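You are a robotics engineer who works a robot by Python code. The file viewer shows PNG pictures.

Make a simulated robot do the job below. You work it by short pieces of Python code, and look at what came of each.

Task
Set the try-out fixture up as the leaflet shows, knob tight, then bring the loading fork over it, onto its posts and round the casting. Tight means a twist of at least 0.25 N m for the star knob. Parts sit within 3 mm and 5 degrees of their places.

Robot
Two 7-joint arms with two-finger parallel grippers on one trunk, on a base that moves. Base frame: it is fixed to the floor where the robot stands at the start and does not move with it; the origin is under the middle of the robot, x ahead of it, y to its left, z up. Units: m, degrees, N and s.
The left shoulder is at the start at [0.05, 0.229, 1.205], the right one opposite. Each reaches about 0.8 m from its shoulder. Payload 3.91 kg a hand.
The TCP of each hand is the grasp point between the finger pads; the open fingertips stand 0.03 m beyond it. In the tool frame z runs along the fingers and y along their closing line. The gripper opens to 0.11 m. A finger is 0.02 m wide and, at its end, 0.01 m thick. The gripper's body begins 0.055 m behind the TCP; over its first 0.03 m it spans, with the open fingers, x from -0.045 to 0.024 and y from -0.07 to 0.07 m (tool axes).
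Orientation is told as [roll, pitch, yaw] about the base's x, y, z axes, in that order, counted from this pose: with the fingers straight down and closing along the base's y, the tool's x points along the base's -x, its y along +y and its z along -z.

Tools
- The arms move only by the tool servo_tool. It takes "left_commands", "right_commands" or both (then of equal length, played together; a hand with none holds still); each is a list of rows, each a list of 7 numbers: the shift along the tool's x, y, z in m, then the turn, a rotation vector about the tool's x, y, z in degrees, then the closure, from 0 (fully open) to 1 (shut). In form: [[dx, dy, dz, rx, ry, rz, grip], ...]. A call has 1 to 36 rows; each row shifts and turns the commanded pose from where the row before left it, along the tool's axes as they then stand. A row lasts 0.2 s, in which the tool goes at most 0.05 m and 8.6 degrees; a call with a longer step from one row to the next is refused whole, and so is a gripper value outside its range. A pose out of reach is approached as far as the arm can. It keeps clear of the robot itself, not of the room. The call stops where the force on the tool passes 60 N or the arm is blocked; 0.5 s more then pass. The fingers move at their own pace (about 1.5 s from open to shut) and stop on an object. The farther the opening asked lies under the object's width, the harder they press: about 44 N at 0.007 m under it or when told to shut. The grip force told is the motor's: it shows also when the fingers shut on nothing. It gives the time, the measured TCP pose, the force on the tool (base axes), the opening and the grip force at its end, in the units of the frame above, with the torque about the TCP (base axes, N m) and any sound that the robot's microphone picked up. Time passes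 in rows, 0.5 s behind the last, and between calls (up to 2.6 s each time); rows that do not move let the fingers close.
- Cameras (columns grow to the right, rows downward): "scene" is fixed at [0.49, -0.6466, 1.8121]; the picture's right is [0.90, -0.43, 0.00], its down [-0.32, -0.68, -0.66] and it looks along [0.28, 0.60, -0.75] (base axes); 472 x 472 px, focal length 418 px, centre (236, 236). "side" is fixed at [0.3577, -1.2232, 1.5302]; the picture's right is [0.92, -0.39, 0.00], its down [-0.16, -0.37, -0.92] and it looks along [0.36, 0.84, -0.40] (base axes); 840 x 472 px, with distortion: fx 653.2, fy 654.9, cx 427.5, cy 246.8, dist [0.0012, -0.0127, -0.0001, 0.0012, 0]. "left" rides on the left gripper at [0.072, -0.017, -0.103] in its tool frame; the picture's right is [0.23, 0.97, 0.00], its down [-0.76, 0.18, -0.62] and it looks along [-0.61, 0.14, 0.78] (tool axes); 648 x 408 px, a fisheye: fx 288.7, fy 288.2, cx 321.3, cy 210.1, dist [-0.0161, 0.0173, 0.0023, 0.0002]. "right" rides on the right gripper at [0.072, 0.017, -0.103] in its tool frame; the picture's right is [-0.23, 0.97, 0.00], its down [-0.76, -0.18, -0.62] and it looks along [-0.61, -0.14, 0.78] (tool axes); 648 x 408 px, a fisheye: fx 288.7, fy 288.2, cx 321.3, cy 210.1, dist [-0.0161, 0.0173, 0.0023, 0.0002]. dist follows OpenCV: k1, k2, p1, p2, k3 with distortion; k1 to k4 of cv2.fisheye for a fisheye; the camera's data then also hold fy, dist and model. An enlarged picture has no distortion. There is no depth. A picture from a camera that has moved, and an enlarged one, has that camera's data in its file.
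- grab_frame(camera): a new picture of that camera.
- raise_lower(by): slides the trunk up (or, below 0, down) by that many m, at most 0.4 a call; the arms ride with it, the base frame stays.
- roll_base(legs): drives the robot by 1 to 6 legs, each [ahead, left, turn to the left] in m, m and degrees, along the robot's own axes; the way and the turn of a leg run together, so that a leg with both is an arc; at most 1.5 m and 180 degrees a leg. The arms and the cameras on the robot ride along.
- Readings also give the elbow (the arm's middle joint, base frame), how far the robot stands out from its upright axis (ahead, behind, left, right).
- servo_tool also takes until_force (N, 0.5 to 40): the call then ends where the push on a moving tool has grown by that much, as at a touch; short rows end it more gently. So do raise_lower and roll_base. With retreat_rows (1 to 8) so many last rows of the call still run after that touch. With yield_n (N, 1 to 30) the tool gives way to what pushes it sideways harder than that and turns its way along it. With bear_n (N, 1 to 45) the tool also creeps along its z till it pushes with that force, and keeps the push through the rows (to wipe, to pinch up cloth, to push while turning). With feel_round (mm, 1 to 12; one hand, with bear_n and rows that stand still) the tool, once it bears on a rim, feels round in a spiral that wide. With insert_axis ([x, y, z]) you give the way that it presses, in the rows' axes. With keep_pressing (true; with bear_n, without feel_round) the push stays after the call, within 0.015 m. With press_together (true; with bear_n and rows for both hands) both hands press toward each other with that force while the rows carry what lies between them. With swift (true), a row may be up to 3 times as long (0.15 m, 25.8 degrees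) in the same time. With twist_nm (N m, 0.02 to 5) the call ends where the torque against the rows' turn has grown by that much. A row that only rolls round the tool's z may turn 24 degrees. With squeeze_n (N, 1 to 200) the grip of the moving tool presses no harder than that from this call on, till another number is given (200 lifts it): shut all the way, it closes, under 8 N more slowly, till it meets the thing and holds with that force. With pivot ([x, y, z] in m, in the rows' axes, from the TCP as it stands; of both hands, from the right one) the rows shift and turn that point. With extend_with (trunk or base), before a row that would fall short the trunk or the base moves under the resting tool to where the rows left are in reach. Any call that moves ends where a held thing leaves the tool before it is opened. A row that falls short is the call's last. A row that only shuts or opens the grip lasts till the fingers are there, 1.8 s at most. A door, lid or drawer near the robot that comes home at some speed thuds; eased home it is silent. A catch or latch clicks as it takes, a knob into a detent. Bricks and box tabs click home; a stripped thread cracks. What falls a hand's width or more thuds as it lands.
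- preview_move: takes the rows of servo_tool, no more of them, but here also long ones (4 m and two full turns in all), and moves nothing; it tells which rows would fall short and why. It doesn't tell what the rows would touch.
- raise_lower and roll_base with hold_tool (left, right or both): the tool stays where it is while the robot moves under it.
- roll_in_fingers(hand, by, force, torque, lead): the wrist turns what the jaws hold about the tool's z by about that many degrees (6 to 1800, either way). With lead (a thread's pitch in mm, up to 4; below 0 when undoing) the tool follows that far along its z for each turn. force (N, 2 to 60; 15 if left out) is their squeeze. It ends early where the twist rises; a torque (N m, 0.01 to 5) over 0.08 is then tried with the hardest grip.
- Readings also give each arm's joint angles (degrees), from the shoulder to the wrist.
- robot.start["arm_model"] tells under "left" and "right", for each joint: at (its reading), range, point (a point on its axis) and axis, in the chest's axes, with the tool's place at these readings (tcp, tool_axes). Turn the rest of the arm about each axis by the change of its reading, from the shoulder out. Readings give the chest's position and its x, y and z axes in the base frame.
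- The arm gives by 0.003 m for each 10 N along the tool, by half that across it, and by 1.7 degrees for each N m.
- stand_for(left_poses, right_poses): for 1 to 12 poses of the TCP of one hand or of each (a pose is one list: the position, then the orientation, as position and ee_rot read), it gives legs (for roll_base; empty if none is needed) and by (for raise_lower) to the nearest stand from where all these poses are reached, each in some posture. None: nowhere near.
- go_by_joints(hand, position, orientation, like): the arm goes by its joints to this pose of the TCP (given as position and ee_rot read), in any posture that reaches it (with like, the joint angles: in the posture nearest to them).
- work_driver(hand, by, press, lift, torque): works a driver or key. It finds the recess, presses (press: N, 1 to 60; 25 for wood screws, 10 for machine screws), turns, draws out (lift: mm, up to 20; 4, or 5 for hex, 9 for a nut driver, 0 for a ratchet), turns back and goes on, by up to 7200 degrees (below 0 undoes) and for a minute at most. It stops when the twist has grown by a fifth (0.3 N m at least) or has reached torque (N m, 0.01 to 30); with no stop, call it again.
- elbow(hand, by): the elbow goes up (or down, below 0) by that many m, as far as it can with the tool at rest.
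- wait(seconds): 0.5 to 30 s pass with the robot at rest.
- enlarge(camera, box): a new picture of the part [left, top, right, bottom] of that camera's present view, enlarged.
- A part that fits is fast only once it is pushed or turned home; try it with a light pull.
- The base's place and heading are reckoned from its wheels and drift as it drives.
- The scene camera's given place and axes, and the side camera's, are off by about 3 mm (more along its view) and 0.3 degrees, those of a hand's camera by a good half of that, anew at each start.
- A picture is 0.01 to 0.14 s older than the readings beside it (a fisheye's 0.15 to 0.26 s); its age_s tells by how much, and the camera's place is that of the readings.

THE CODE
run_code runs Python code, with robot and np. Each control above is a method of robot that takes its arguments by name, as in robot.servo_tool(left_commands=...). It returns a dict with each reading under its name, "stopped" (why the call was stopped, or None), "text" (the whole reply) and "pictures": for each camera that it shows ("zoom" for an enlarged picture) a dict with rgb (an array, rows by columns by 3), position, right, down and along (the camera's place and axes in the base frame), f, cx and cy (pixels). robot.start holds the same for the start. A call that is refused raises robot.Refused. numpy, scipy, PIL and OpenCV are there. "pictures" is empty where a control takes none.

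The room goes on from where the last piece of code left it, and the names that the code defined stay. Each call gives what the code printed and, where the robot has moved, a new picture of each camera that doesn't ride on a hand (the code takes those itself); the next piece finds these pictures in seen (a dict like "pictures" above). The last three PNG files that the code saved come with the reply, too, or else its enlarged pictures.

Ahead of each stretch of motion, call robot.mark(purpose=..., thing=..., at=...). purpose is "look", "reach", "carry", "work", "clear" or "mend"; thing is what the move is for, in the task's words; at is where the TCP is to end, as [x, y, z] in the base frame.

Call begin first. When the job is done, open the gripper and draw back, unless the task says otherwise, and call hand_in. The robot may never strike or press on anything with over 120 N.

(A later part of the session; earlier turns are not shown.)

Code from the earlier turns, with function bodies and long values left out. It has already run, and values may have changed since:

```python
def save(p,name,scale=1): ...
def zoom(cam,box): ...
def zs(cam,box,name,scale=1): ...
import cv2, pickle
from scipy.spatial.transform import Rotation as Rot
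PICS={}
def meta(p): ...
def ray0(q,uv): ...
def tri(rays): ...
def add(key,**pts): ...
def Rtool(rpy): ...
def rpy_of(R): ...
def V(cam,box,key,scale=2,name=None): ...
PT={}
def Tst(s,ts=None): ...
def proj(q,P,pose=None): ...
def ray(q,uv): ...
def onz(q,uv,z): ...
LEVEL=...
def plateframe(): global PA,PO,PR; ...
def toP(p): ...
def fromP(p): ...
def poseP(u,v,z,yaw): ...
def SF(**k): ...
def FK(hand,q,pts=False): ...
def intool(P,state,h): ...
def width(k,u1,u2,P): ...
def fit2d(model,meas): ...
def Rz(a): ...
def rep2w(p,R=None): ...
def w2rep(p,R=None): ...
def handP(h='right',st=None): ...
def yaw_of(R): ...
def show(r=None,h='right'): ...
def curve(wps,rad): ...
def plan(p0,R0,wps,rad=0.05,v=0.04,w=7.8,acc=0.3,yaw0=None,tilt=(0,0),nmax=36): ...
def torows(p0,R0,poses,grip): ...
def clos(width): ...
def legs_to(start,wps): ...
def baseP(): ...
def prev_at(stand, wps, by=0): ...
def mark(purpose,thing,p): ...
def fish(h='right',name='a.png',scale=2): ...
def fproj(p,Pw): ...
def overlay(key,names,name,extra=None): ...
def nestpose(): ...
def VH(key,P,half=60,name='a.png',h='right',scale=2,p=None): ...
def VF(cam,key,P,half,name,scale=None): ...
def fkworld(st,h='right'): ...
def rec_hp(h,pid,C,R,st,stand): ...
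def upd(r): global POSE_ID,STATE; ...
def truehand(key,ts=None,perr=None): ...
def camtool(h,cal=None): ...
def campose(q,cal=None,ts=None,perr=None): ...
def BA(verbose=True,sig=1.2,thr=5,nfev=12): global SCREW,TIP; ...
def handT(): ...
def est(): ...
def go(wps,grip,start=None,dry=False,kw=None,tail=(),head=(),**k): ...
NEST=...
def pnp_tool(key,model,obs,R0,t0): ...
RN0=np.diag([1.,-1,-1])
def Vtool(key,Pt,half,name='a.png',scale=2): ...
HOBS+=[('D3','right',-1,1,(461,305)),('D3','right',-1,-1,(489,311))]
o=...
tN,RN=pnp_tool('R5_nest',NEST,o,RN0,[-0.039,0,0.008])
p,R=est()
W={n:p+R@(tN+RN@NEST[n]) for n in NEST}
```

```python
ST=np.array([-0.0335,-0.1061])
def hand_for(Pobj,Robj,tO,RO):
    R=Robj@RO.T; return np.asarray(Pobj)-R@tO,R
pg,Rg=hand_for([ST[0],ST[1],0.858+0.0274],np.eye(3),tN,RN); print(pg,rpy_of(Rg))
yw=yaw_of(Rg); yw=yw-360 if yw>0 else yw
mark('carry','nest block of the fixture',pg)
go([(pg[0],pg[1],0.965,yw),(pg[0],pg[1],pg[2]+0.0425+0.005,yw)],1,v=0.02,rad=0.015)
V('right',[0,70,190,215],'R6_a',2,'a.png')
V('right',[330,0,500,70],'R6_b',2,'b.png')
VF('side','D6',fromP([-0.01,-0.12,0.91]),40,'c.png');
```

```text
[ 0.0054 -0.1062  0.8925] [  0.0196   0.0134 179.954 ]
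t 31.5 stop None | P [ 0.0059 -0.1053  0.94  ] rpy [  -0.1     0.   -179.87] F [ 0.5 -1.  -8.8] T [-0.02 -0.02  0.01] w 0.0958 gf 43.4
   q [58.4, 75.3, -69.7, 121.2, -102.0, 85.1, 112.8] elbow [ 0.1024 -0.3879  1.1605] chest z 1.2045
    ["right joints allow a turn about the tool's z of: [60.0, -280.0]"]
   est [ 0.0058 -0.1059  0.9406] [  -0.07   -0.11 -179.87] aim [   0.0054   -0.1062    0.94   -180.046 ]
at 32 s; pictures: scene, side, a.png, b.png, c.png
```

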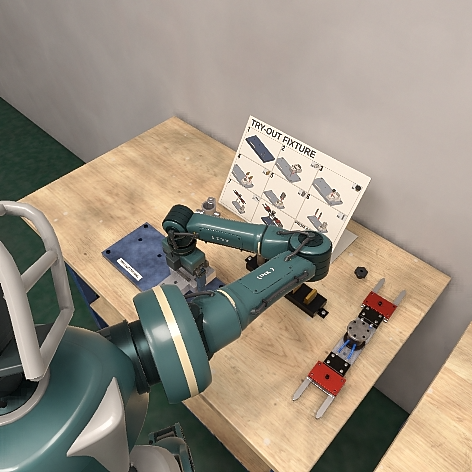

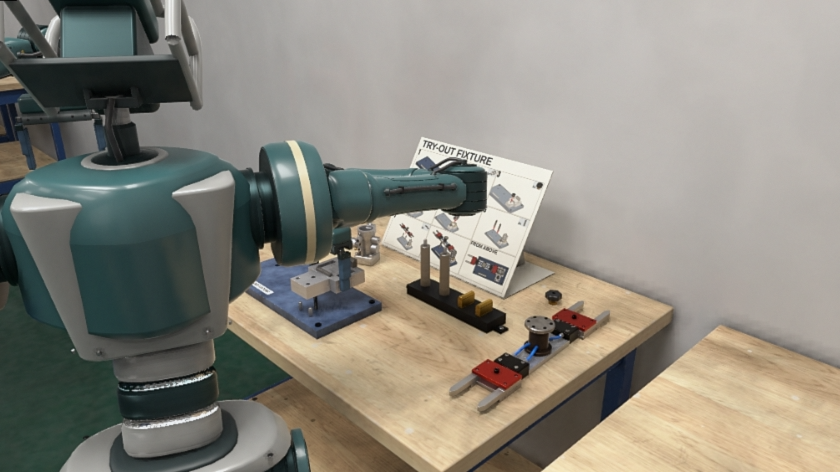

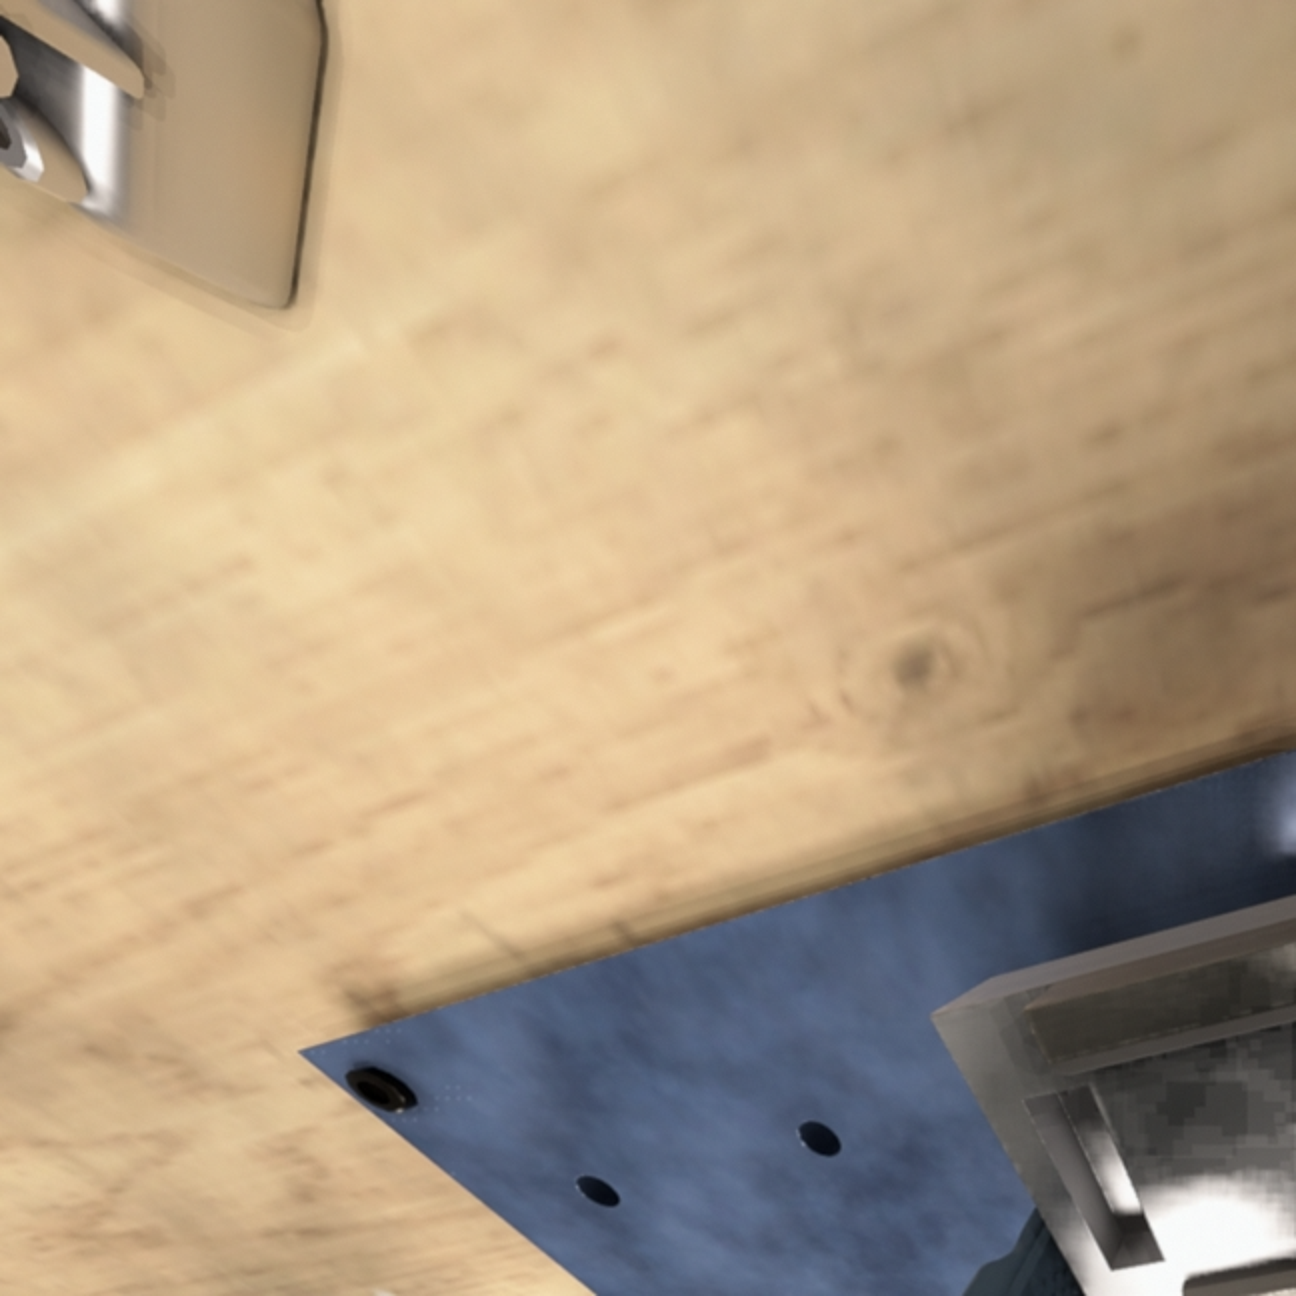

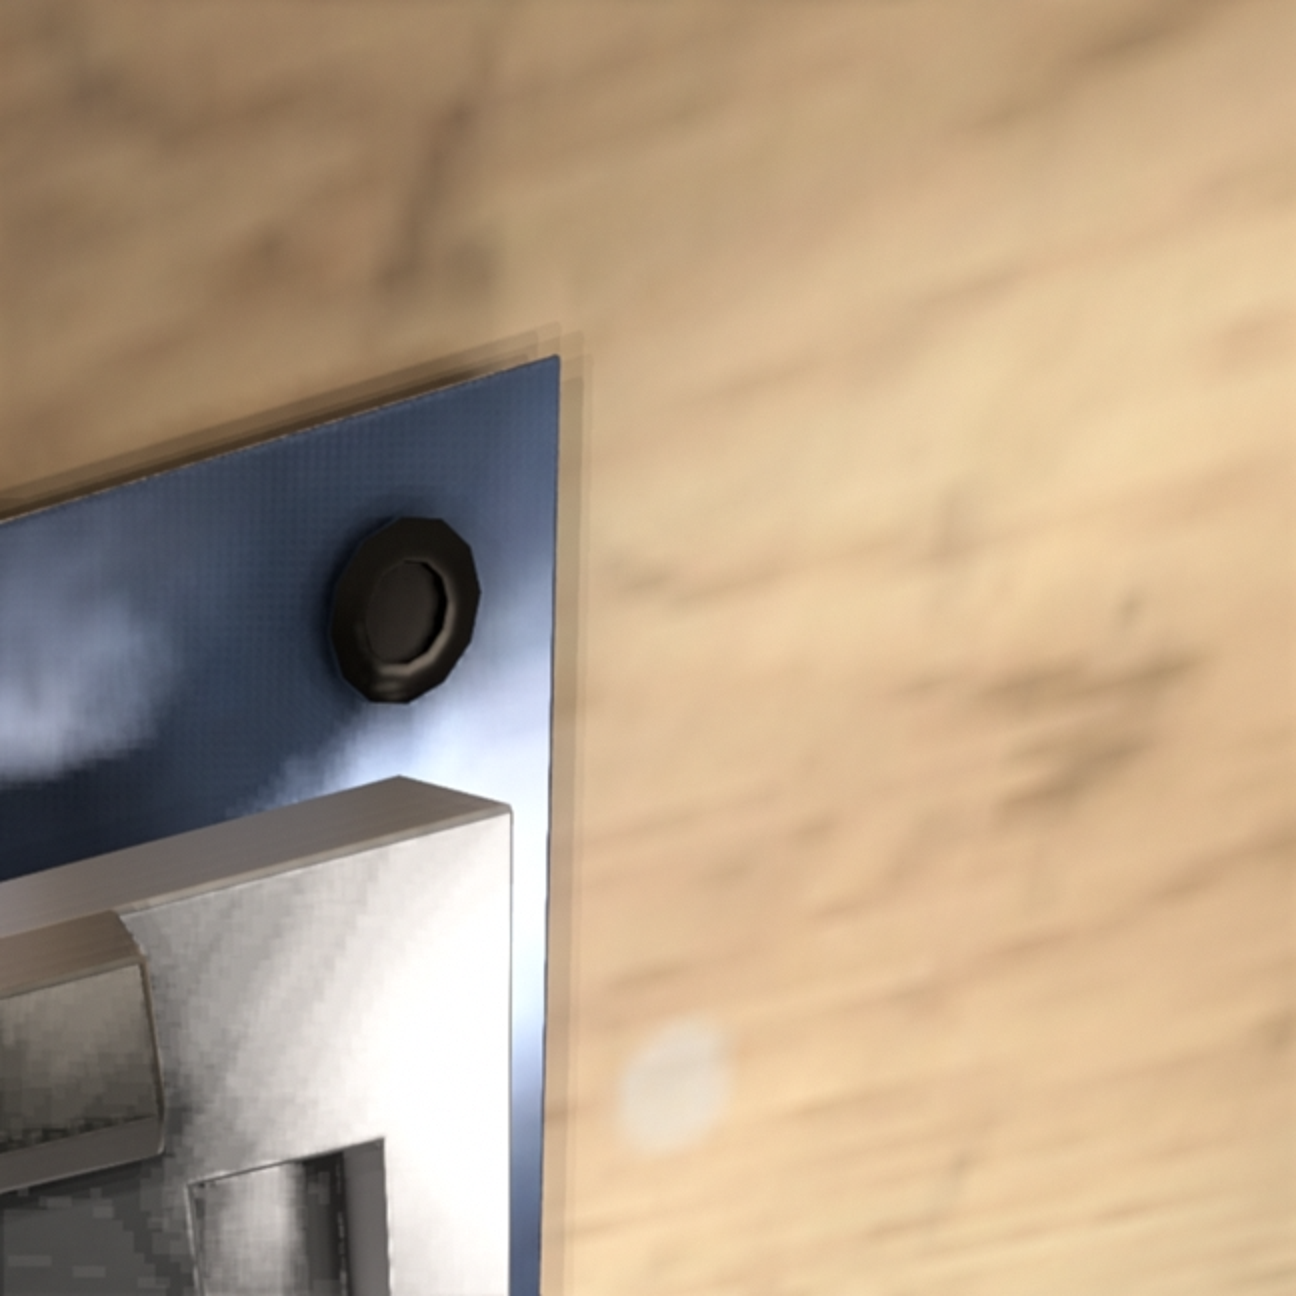

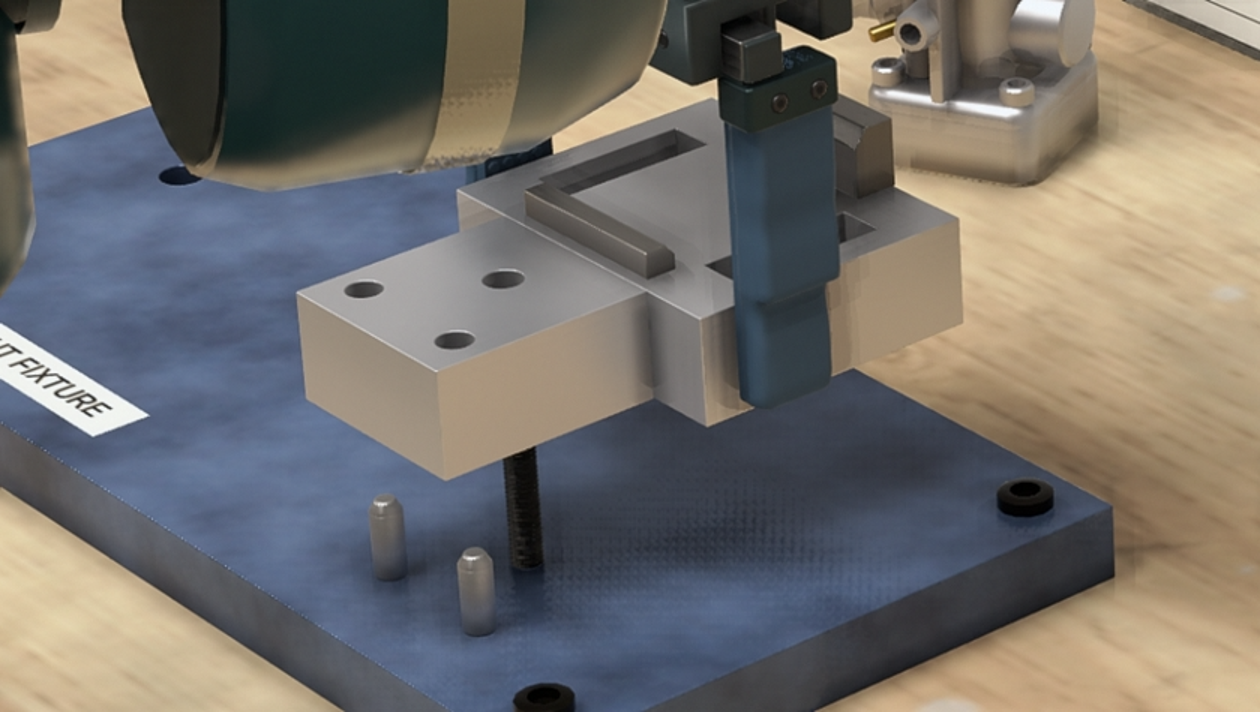

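```python
add('R6_a',pBL=(298,1051),h1=(598,1191.5),h2=(819,1139)); add('R6_b',pBR=(558,354),kBR=(408,609)); PICS['R6_b']['sig']=3
HOBS+=[('D6','right',1,-1,(780,103)),('D6','right',1,1,(819,89))]
add('R6_b',nB6=(512,810)); add('D6',nB6=(959,218))
BA(nfev=15)
p,R=est(); print('hand',p,rpy_of(R))
W={n:p+R@(tN+RN@NEST[n]) for n in NEST}
print('nest rot',Rot.from_matrix(R@RN).as_euler('xyz',degrees=True))
for n,uv in dict(nS=(503,279),nh1=(364,289),nh2=(454.5,340),nE=(297,292),nF=(439,372),nD=(701,320),nB=(959,218)).items(): print(n,W[n],np.round(proj('D6',fromP(W[n]))-uv,1))
for n in('d1','d2','stud'): print(n,toP(PT[n]),proj('D6',PT[n]))
```

```text
cost 84.3 rms 0.759114086485036 screw [ 0.0056  0.0161 -0.0473] tip [0.0095 0.0007 0.0305] TS {0: array([0., 0., 0.]), 1: array([ 0.0012,  0.001 , -0.0021]), 2: array([ 0.0026, -0.0156, -0.0032])}
scene [ 0.9 -2.2 -1.1] [-0.02 -0.15 -0.36]
side [0.2 1.5 1.2] [-0.05 -0.15  0.08]
left [ 0.4  1.2 -0.6] [-0.02  0.04 -0.03]
right [-0.1 -0.5  3.1] [-0.1  -0.14  0.17]
('right', 2) true-cam [-0.19 -0.13 -0.28] [-0.014 -0.029  0.009] true-tcp [-0.99 -0.61 -0.59]
('right', 3) true-cam [0.71 0.74 0.18] [-0.001  0.011  0.016] true-tcp [-0.73 -0.63  0.07]
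('right', 5) true-cam [ 0.22  1.64 -1.06] [-0.024 -0.019  0.029] true-tcp [ 0.32 -0.96  0.19]
('right', 6) true-cam [-0.37  0.4  -0.24] [ 0.086 -0.041 -0.041] true-tcp [-0.17 -0.82  0.88]
[(('tip', 1, -1, 'R2_nest'), array([-0.4,  4.1])), (('tip', 1, -1, 'R_plate'), array([-0.4, -4.8]))]
hand [ 0.0051 -0.1062  0.9409] [  -0.1174   -0.0926 -179.9548]
nest rot [0.1371 0.1059 0.0913]
nS [-0.0338 -0.1062  0.9339] [ 1.4 -3.9]
nh1 [-0.0598 -0.0882  0.9339] [ 0.8 -4.5]
nh2 [-0.0597 -0.1242  0.9339] [ 1.2 -4.2]
nE [-0.0716 -0.0788  0.9338] [ 1.1 -4.2]
nF [-0.0716 -0.134   0.9336] [-2.3 -4.3]
nD [-0.0136 -0.1538  0.9335] [-0.6 -3.9]
nB [ 0.0617 -0.1538  0.9335] [-0.5 -1.7]
d1 [-0.0595 -0.0881  0.8781] [384.2995 498.4712]
d2 [-0.0596 -0.124   0.8781] [473.0396 552.6687]
stud [-0.0336 -0.1065  0.9004] [515.7092 404.3737]
at 32 s; pictures: none, as the robot has not moved
```

```python
p,R=est()
go([(p[0]+0.0002,p[1]+0.0001,0.930,-180.03),(p[0]+0.0002,p[1]+0.0001,0.8895,-180.03)],1,v=0.005,acc=0.5,rad=0.004,kw=dict(until_force=13))
VF('side','D7',fromP([-0.01,-0.12,0.885]),40,'a.png');
```

```text
t 34.9 stop stopped in row 13 (right hand): the force on the tool changed by as much as was asked; the commanded pose now lies on the row's line, as far along as the tool got | P [ 0.005  -0.1064  0.8942] rpy [ -0.1    0.   179.98] F [ 0.5  0.4 -6. ] T [ 0.07 -0.06 -0.05] w 0.0958 gf 43.6
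   q [53.3, 73.5, -72.4, 118.2, -107.4, 79.1, 112.7] elbow [ 0.1012 -0.3869  1.1468] chest z 1.2041
    ["right joints allow a turn about the tool's z of: [60.0, -280.0]", "stopped in row 13 (right hand): the force on the tool changed by as much as was asked; the commanded pose now lies on the row's line, as far along as the tool got"]
   est [ 0.0053 -0.1072  0.8942] [  -0.07   -0.03 -179.93] aim [   0.0053   -0.1061    0.8895 -180.03  ]
at 35 s; pictures: scene, side, a.png
```

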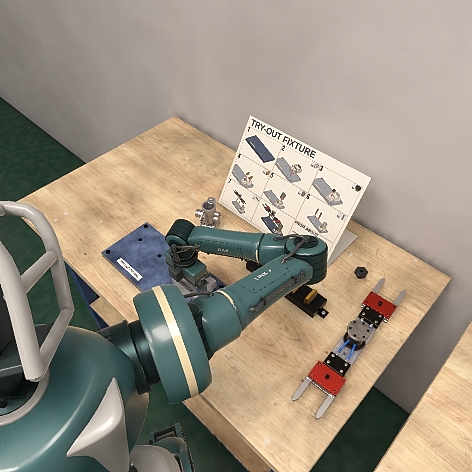

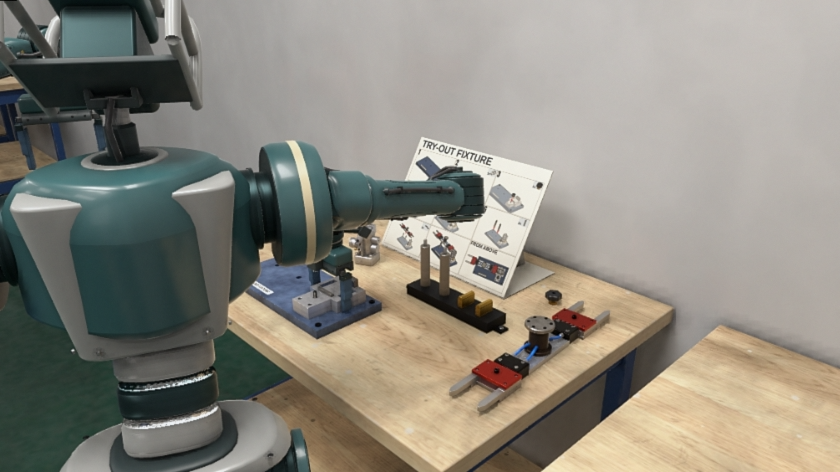

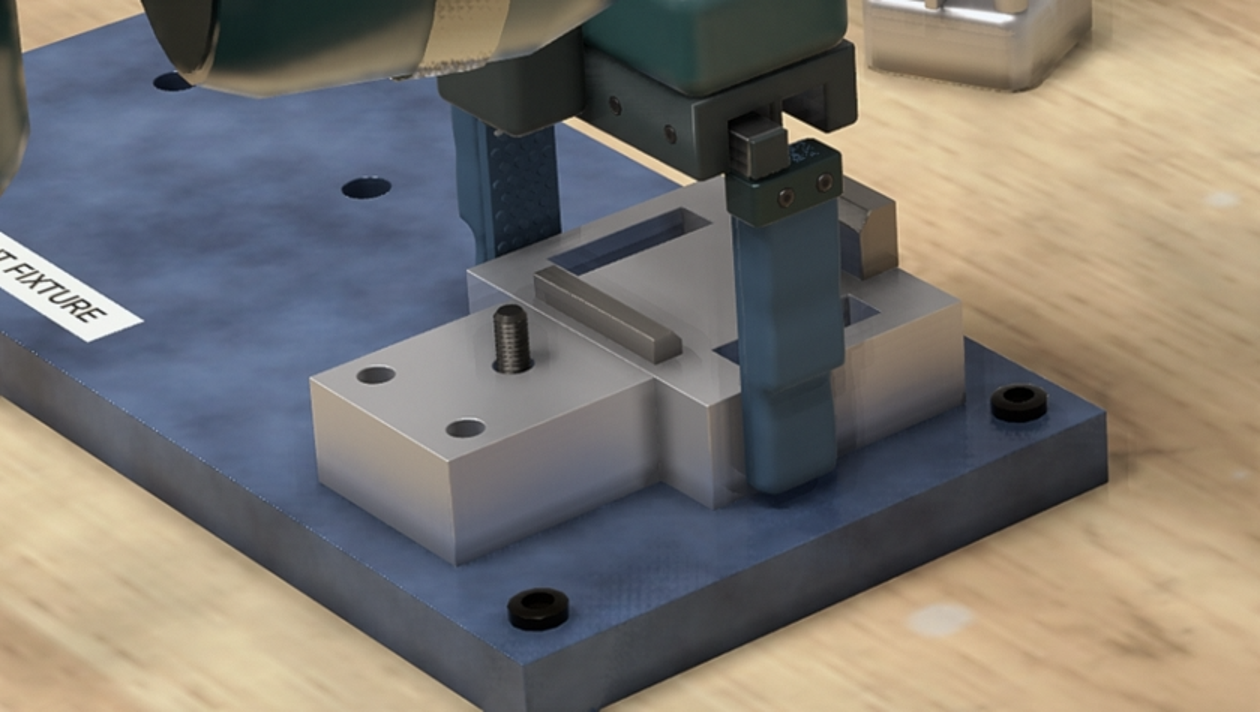

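```python
for n,uv in dict(nFb=(456,566),nE=(309,378),nF=(449,462),nD=(710,406),nB=(962,301),nh1=(376,374.5),nh2=(466,428)).items():
    Pn=np.array([ST[0],ST[1],0.8578+0.0274])+NEST[n]; print(n,np.round(proj('D7',fromP(Pn))-uv,1))
K=toP(PT['knob']); print(K)
p,R=est(); KY=-176.6
wps=[(p[0],p[1],0.985,-180),(0.16,-0.37,1.03,-179),(K[0],K[1],0.975,KY),(K[0],K[1],0.925,KY)]
rows=go(wps+[(K[0],K[1],0.878,KY)],0.5,dry=True,rad=0.06)
```

```text
nFb [-2.4  2.9]
nE [1.7 2.8]
nF [-1.9  2.3]
nD [-3.5  3.7]
nB [-1.4  3.5]
nh1 [0.3 2.8]
nh2 [-0.2  2.9]
[ 0.3771 -0.4156  0.8636]
21 rows; every row is in reach
at 35 s; pictures: scene, side
```

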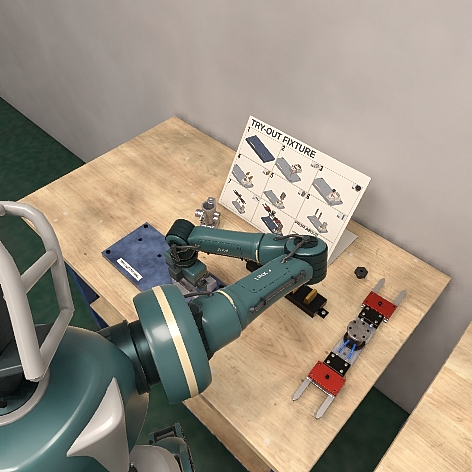

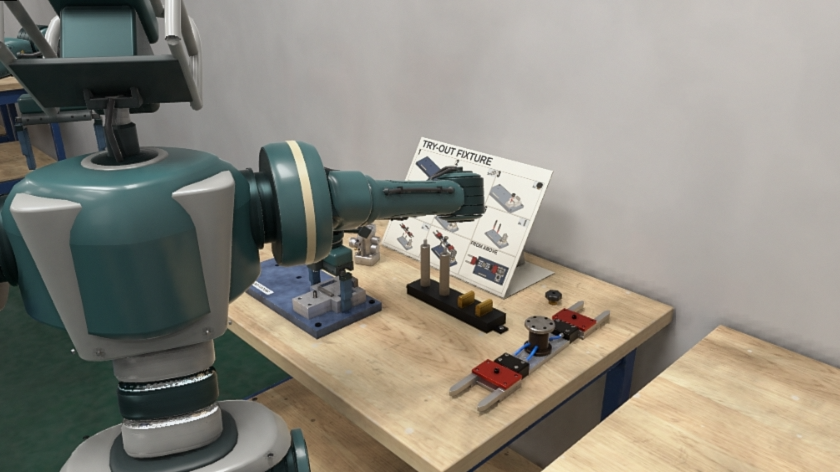

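```python
p,R=est()
mark('clear','nest block of the fixture',(p[0],p[1],0.955))
go([(p[0],p[1],0.955,-180)],0,start=(p-[0,0,0.0012],R),head=[[0,0,0.0012,0,0,0,1],[0,0,0,0,0,0,0]],v=0.025)
VH('R8',fromP([0.0,-0.106,0.885]),115)
VF('side','D8',fromP([-0.01,-0.12,0.885]),40,'b.png');
```

```text
t 37.0 stop None | P [ 0.0051 -0.1061  0.9544] rpy [ -0.1    0.   179.98] F [-0.2  0.4  0.4] T [-0.03  0.    0.01] w 0.1098 gf 0.1
   q [58.6, 75.6, -67.3, 121.9, -100.5, 87.3, 112.9] elbow [ 0.1    -0.3905  1.1627] chest z 1.2042
    ["right joints allow a turn about the tool's z of: [60.0, -280.0]"]
   est [ 0.0048 -0.1068  0.9556] [  -0.13    0.01 -180.  ] aim [   0.0053   -0.1072    0.955  -180.    ]
at 37 s; pictures: scene, side, a.png, b.png
```

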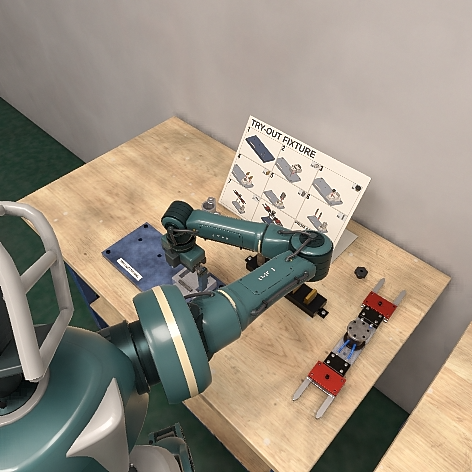

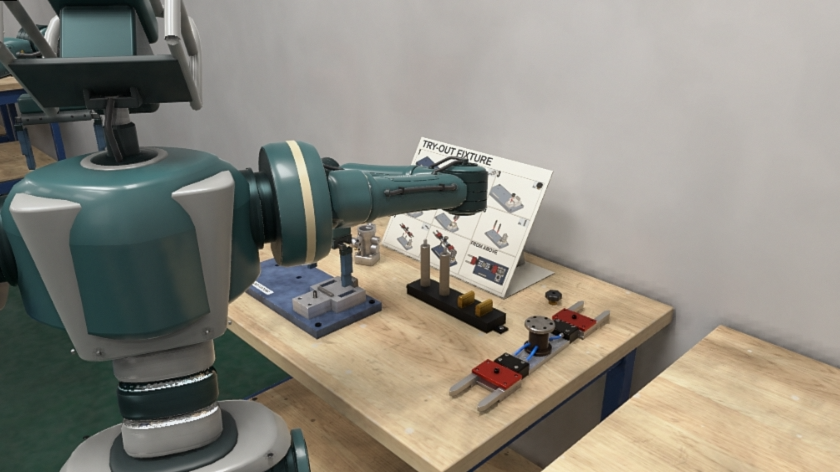

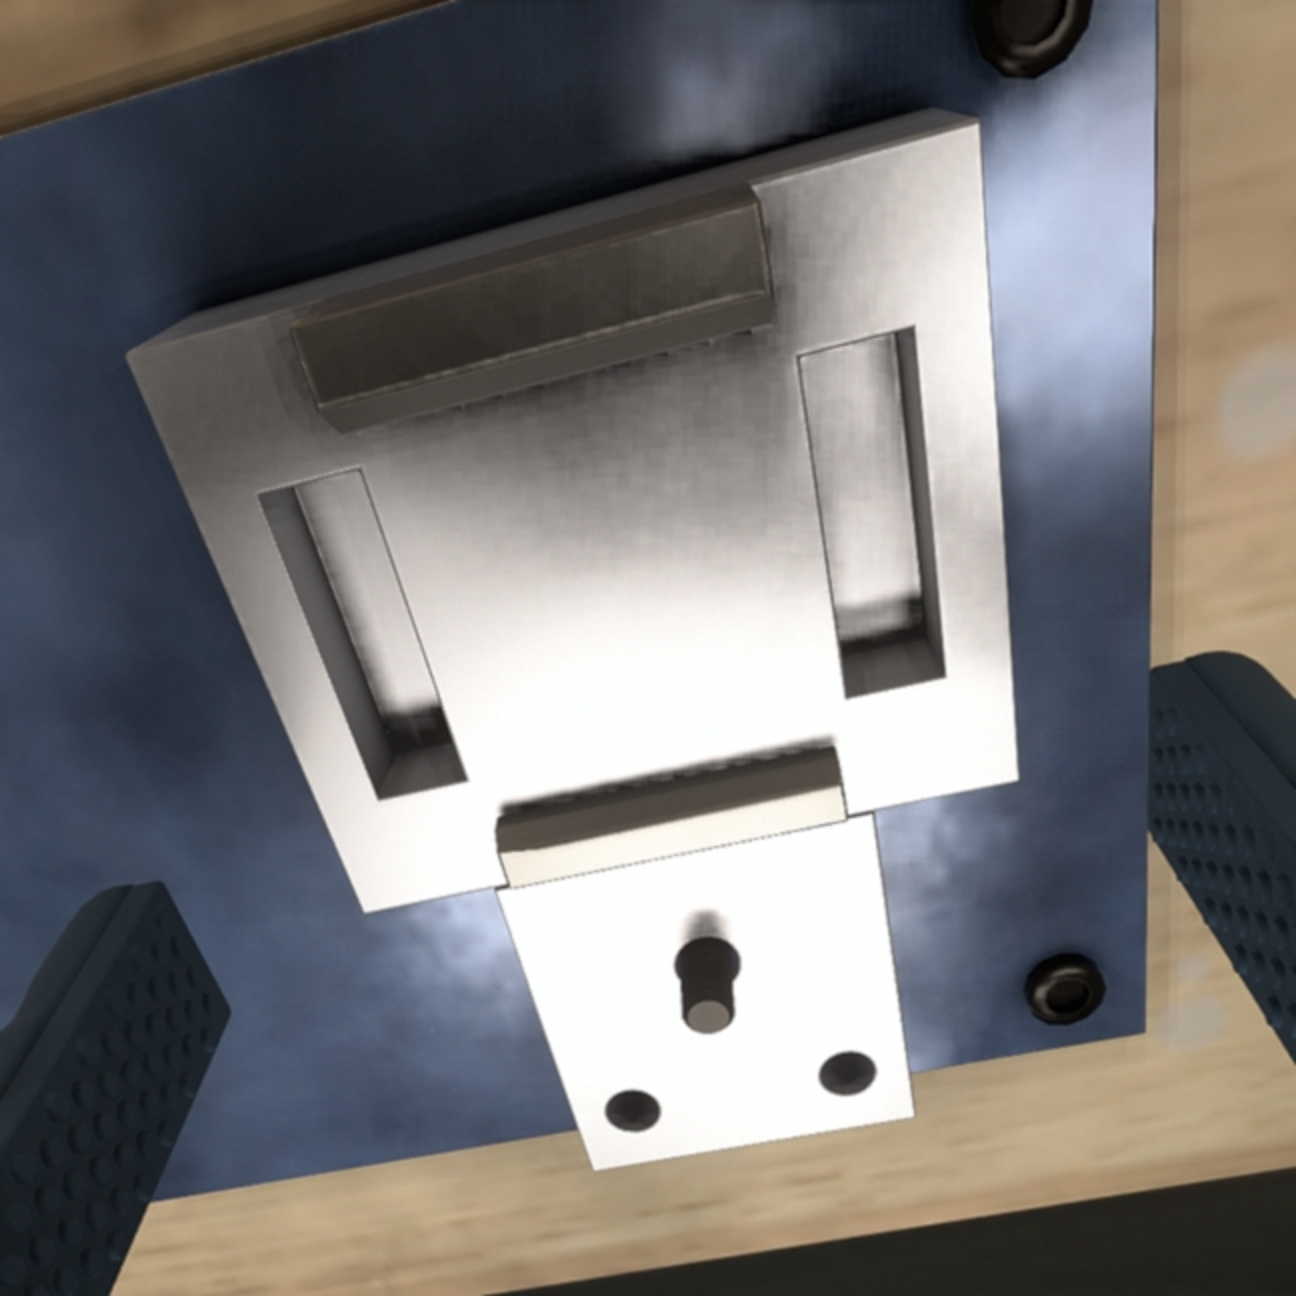

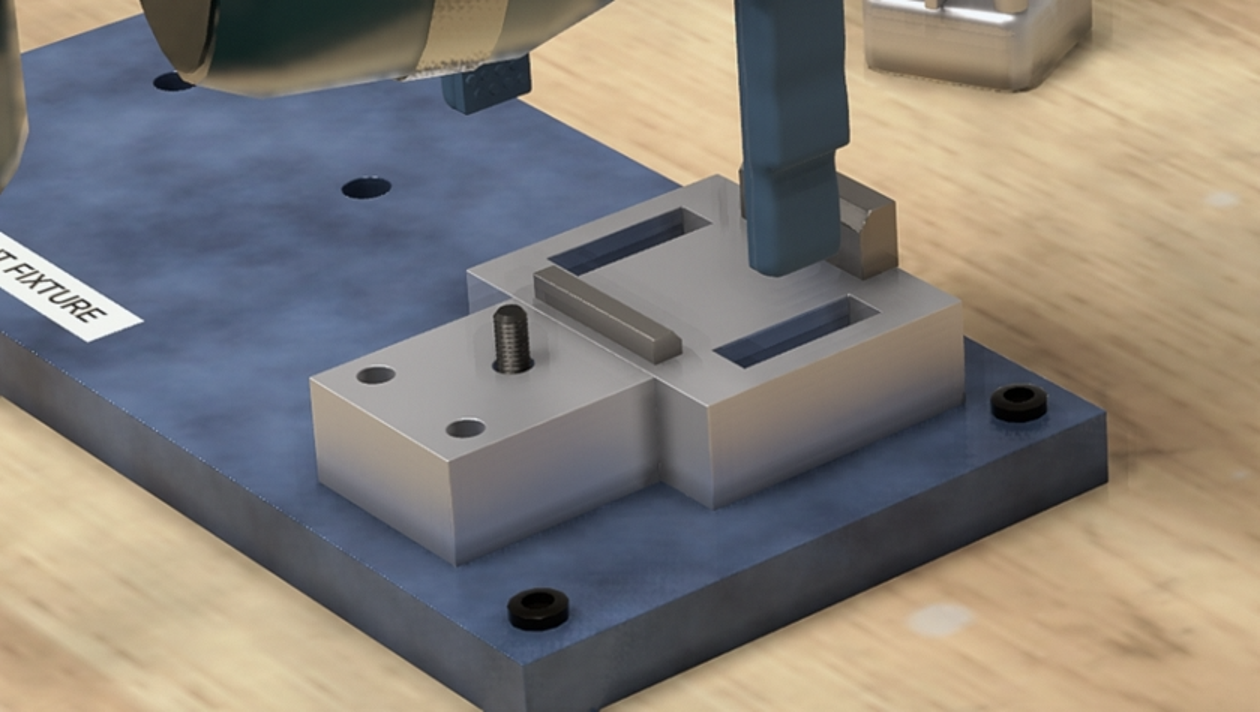

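```python
add('R8',NA=(126,356),NB=(979,123),NC=(364,913),ND=(1018,780),NE=(594,1170),NF=(914,1116),Nh1=(633,1111),Nh2=(847,1072.5),S1a=(258,494),S1b=(361,467),S1c=(469,781),S1d=(379,800),S2a=(797,356),S2b=(915,325),S2c=(946,677),S2d=(846,699),stud=(708,1015),pFR=(1145,1032))
add('D8',NA=(717,175),NB=(962,301),NC=(467,270),ND=(710,406),NE=(309,378),NF=(449,462),Nh1=(376,375),Nh2=(466,428),S1a=(683,207),S1b=(712,223),S1d=(547,259),S2a=(850,294),S2b=(880,312),S2c=(743,368),S2d=(713,351),stud=(510,310),pFR=(525,665),pBR=(1107,411),h2=(366.5,188))
PICS['R8']['sig']=1.5; PICS['D8']['sig']=1.3
LEVEL.append(['NA','NB','NC','ND','NE','NF','Nh1','Nh2','S1a','S1b','S1c','S1d','S2a','S2b','S2c','S2d'])
BA()
for n in LEVEL[-1]+['stud','h1','knob']:
    if n in PT: print(n,toP(PT[n]))
K=toP(PT['knob']); p,R=est(); print(p)
mark('reach','star knob',(K[0],K[1],0.879))
wps=[(p[0]+0.01,p[1]-0.02,1.0,-180),(0.16,-0.37,1.03,-179),(K[0],K[1],0.975,KY),(K[0],K[1],0.925,KY)]
go(wps,lambda n:[0]*3+[clos(0.056)]*(n-3),rad=0.06)
VH('R9',PT['knob'],50)
VF('side','D9',fromP([K[0],K[1],0.92]),50,'b.png'); VF('scene','S9',fromP([K[0],K[1],0.92]),40,'c.png');
```

```text
cost 112.8 rms 0.7969480168746758 screw [ 0.0056  0.0161 -0.0475] tip [0.0095 0.0007 0.0305] TS {0: array([0., 0., 0.]), 1: array([ 0.0008,  0.0005, -0.0021]), 2: array([ 0.0024, -0.0161, -0.0019])}
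scene [ 0.8 -2.6 -0.8] [-0.01 -0.14 -0.36]
side [0.  0.7 1.9] [-0.04 -0.14  0.07]
left [ 0.3  1.2 -0.7] [-0.03  0.03 -0.02]
right [-0.1 -0.5  3.1] [-0.12 -0.13  0.19]
('right', 3) true-cam [0.66 0.82 0.34] [-0.003  0.012  0.015] true-tcp [-0.78 -0.55  0.24]
('right', 5) true-cam [ 0.15  1.38 -0.74] [-0.025 -0.012  0.008] true-tcp [ 0.25 -1.22  0.52]
('right', 6) true-cam [-0.43  0.17  0.08] [ 0.091 -0.044 -0.056] true-tcp [-0.23 -1.04  1.2 ]
('right', 8) true-cam [ 0.11  1.13 -4.88] [ 0.014 -0.021  0.024] true-tcp [ 0.15 -0.32 -2.46]
[(('tip', 1, -1, 'R2_nest'), array([-0.2,  4.4])), (('tip', 1, -1, 'R_plate'), array([-0.3, -4.6]))]
NA [ 0.0621 -0.0579  0.8865]
NB [ 0.0623 -0.1538  0.8866]
NC [-0.0134 -0.0582  0.8866]
ND [-0.013  -0.1542  0.8867]
NE [-0.0715 -0.0786  0.8866]
NF [-0.0711 -0.1342  0.8866]
Nh1 [-0.0597 -0.0883  0.8867]
Nh2 [-0.0594 -0.1243  0.8867]
S1a [ 0.045  -0.0665  0.8865]
S1b [ 0.045  -0.0796  0.8866]
S1d [ 0.0037 -0.0668  0.8867]
S2a [ 0.0453 -0.1323  0.8866]
S2b [ 0.0453 -0.1455  0.8867]
S2c [ 0.0038 -0.1455  0.8868]
S2d [ 0.0039 -0.1325  0.8866]
stud [-0.0332 -0.1059  0.9006]
h1 [0.025  0.1352 0.8584]
knob [ 0.3768 -0.4153  0.8641]
[ 0.0053 -0.1061  0.9519]
t 41.2 stop None | P [ 0.3751 -0.4167  0.9304] rpy [   0.6     0.   -176.96] F [-0.   0.2  0.4] T [-0.03 -0.01  0.  ] w 0.0558 gf 0.1
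   q [60.0, 91.3, -87.7, 40.0, -68.3, 73.3, 10.4] elbow [ 0.0927 -0.4626  1.2008] chest z 1.2068
    ["right joints allow a turn about the tool's z of: [160.0, -180.0]"]
   est [ 0.3753 -0.4173  0.9308] [   0.58   -0.05 -176.93] aim [   0.3768   -0.4153    0.925  -176.6   ]
at 41 s; pictures: scene, side, a.png, b.png, c.png
```

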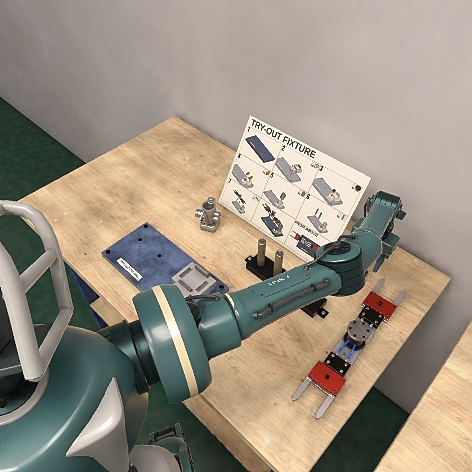

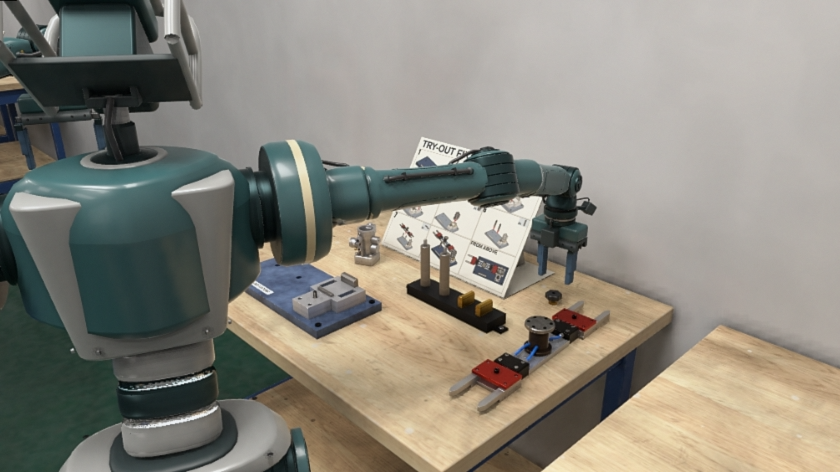

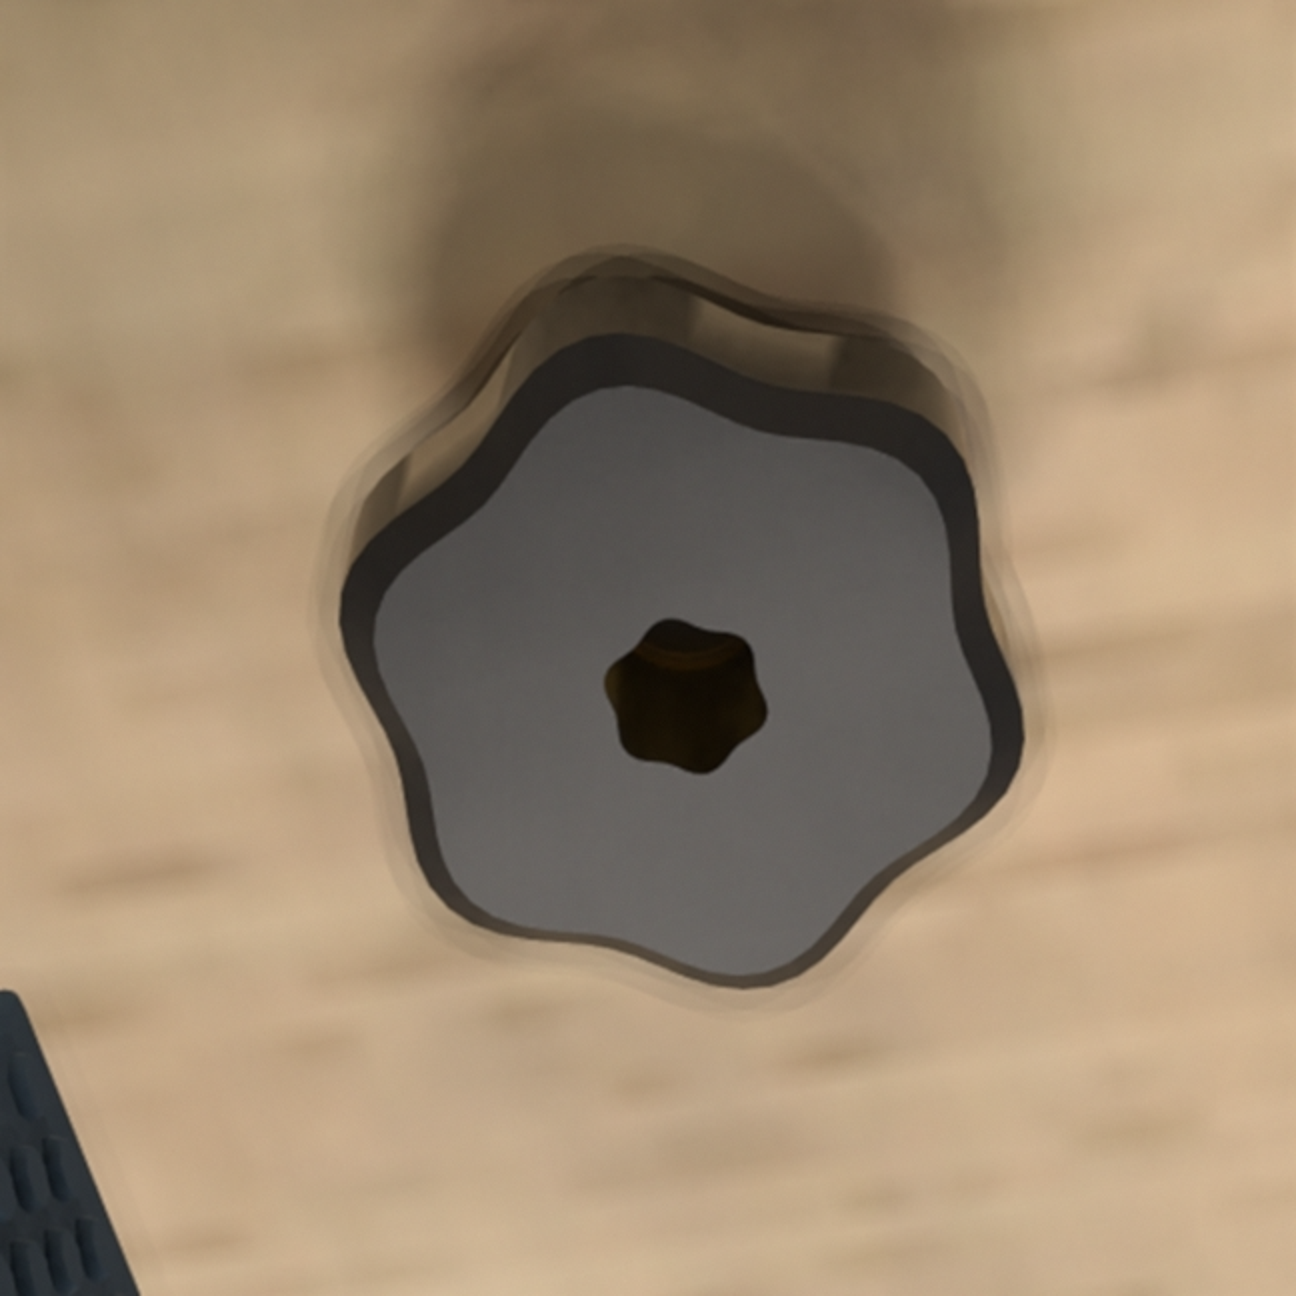

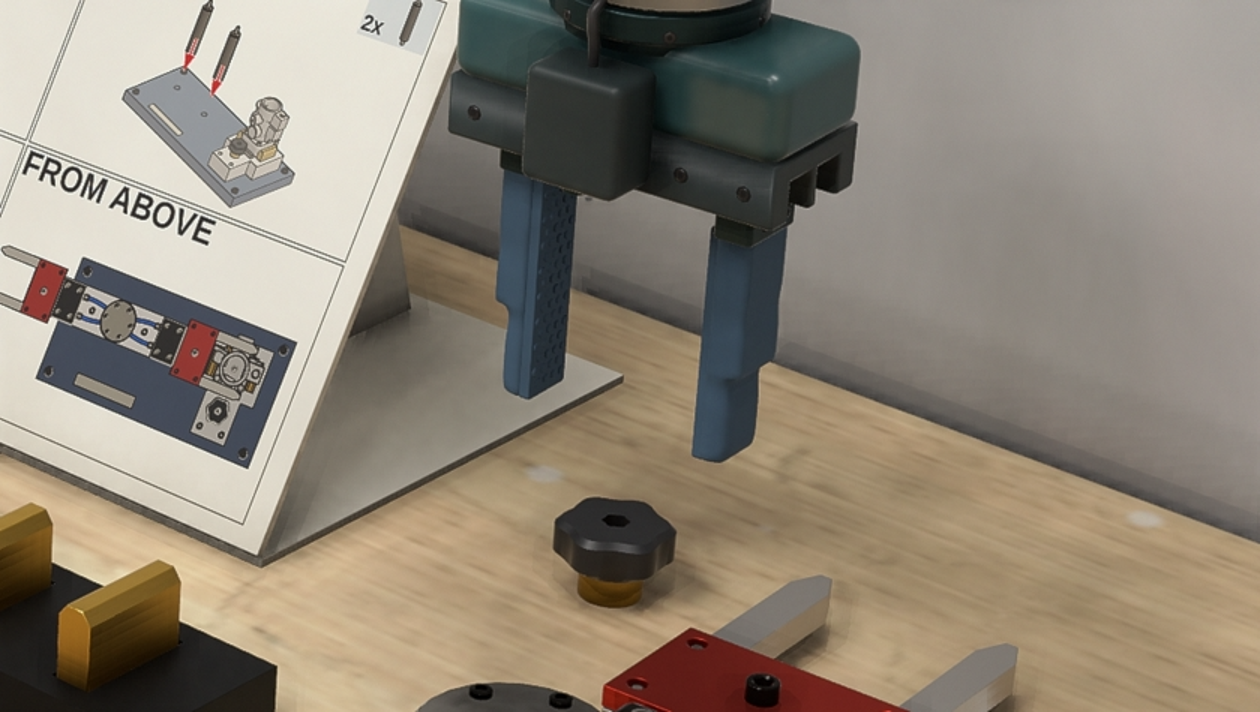

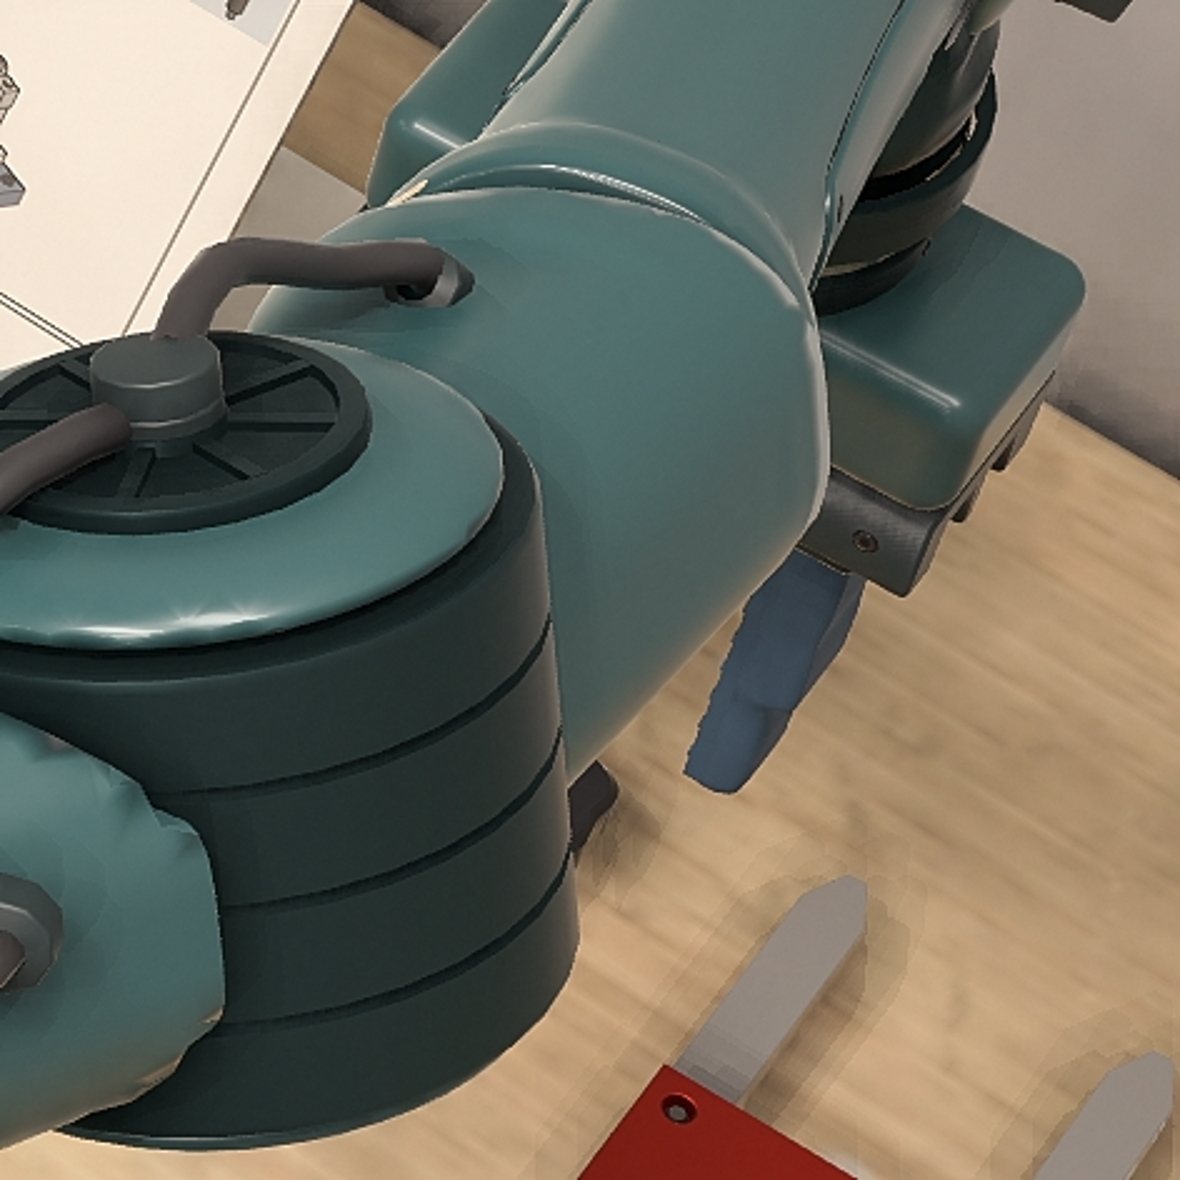

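```python
p=fish(name=None); print(meta(p)); print(PICS['R9']['raw'])
VH('R9b',PT['knob'],50,'a.png'); print(PICS['R9b']['raw'])
def blob(key,thr=25,roi=None):
    g=PICS[key]['rgb'].astype(float)[...,2]; m=(g<thr).astype(np.uint8)
    n,lab,st,ce=cv2.connectedComponentsWithStats(m)
    return [(tuple(np.round(ce[i]+0.5,1)),st[i,4]) for i in range(1,n) if st[i,4]>2000]
print(blob('R9'),blob('R9b'))
```

```text
{'position': array([ 1.1806, -0.1341,  1.0343]), 'right': array([ 0.1922, -0.9813,  0.0099]), 'down': array([-0.7695, -0.1445,  0.6221]), 'along': array([-0.609 , -0.1272, -0.7829]), 'f': 288.7, 'cx': 321.3, 'cy': 210.1, 'fy': 288.2, 'dist': array([-0.0161,  0.0173,  0.0023,  0.0002]), 'model': 'fisheye', 'age_s': 0.235}
{'position': array([ 1.1806, -0.1341,  1.0343]), 'right': array([ 0.1922, -0.9813,  0.0099]), 'down': array([-0.7695, -0.1445,  0.6221]), 'along': array([-0.609 , -0.1272, -0.7829]), 'f': 1682.6, 'cx': 357.3, 'cy': 802.7, 'age_s': 0.235}
{'position': array([ 1.1806, -0.1341,  1.0343]), 'right': array([ 0.1922, -0.9813,  0.0099]), 'down': array([-0.7695, -0.1445,  0.6221]), 'along': array([-0.609 , -0.1272, -0.7829]), 'f': 1682.6, 'cx': 357.3, 'cy': 802.7, 'age_s': 0.235}
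[((np.float64(686.2), np.float64(696.6)), np.int32(17589))] [((np.float64(686.2), np.float64(696.5)), np.int32(17521))]
at 41 s; pictures: a.png
```

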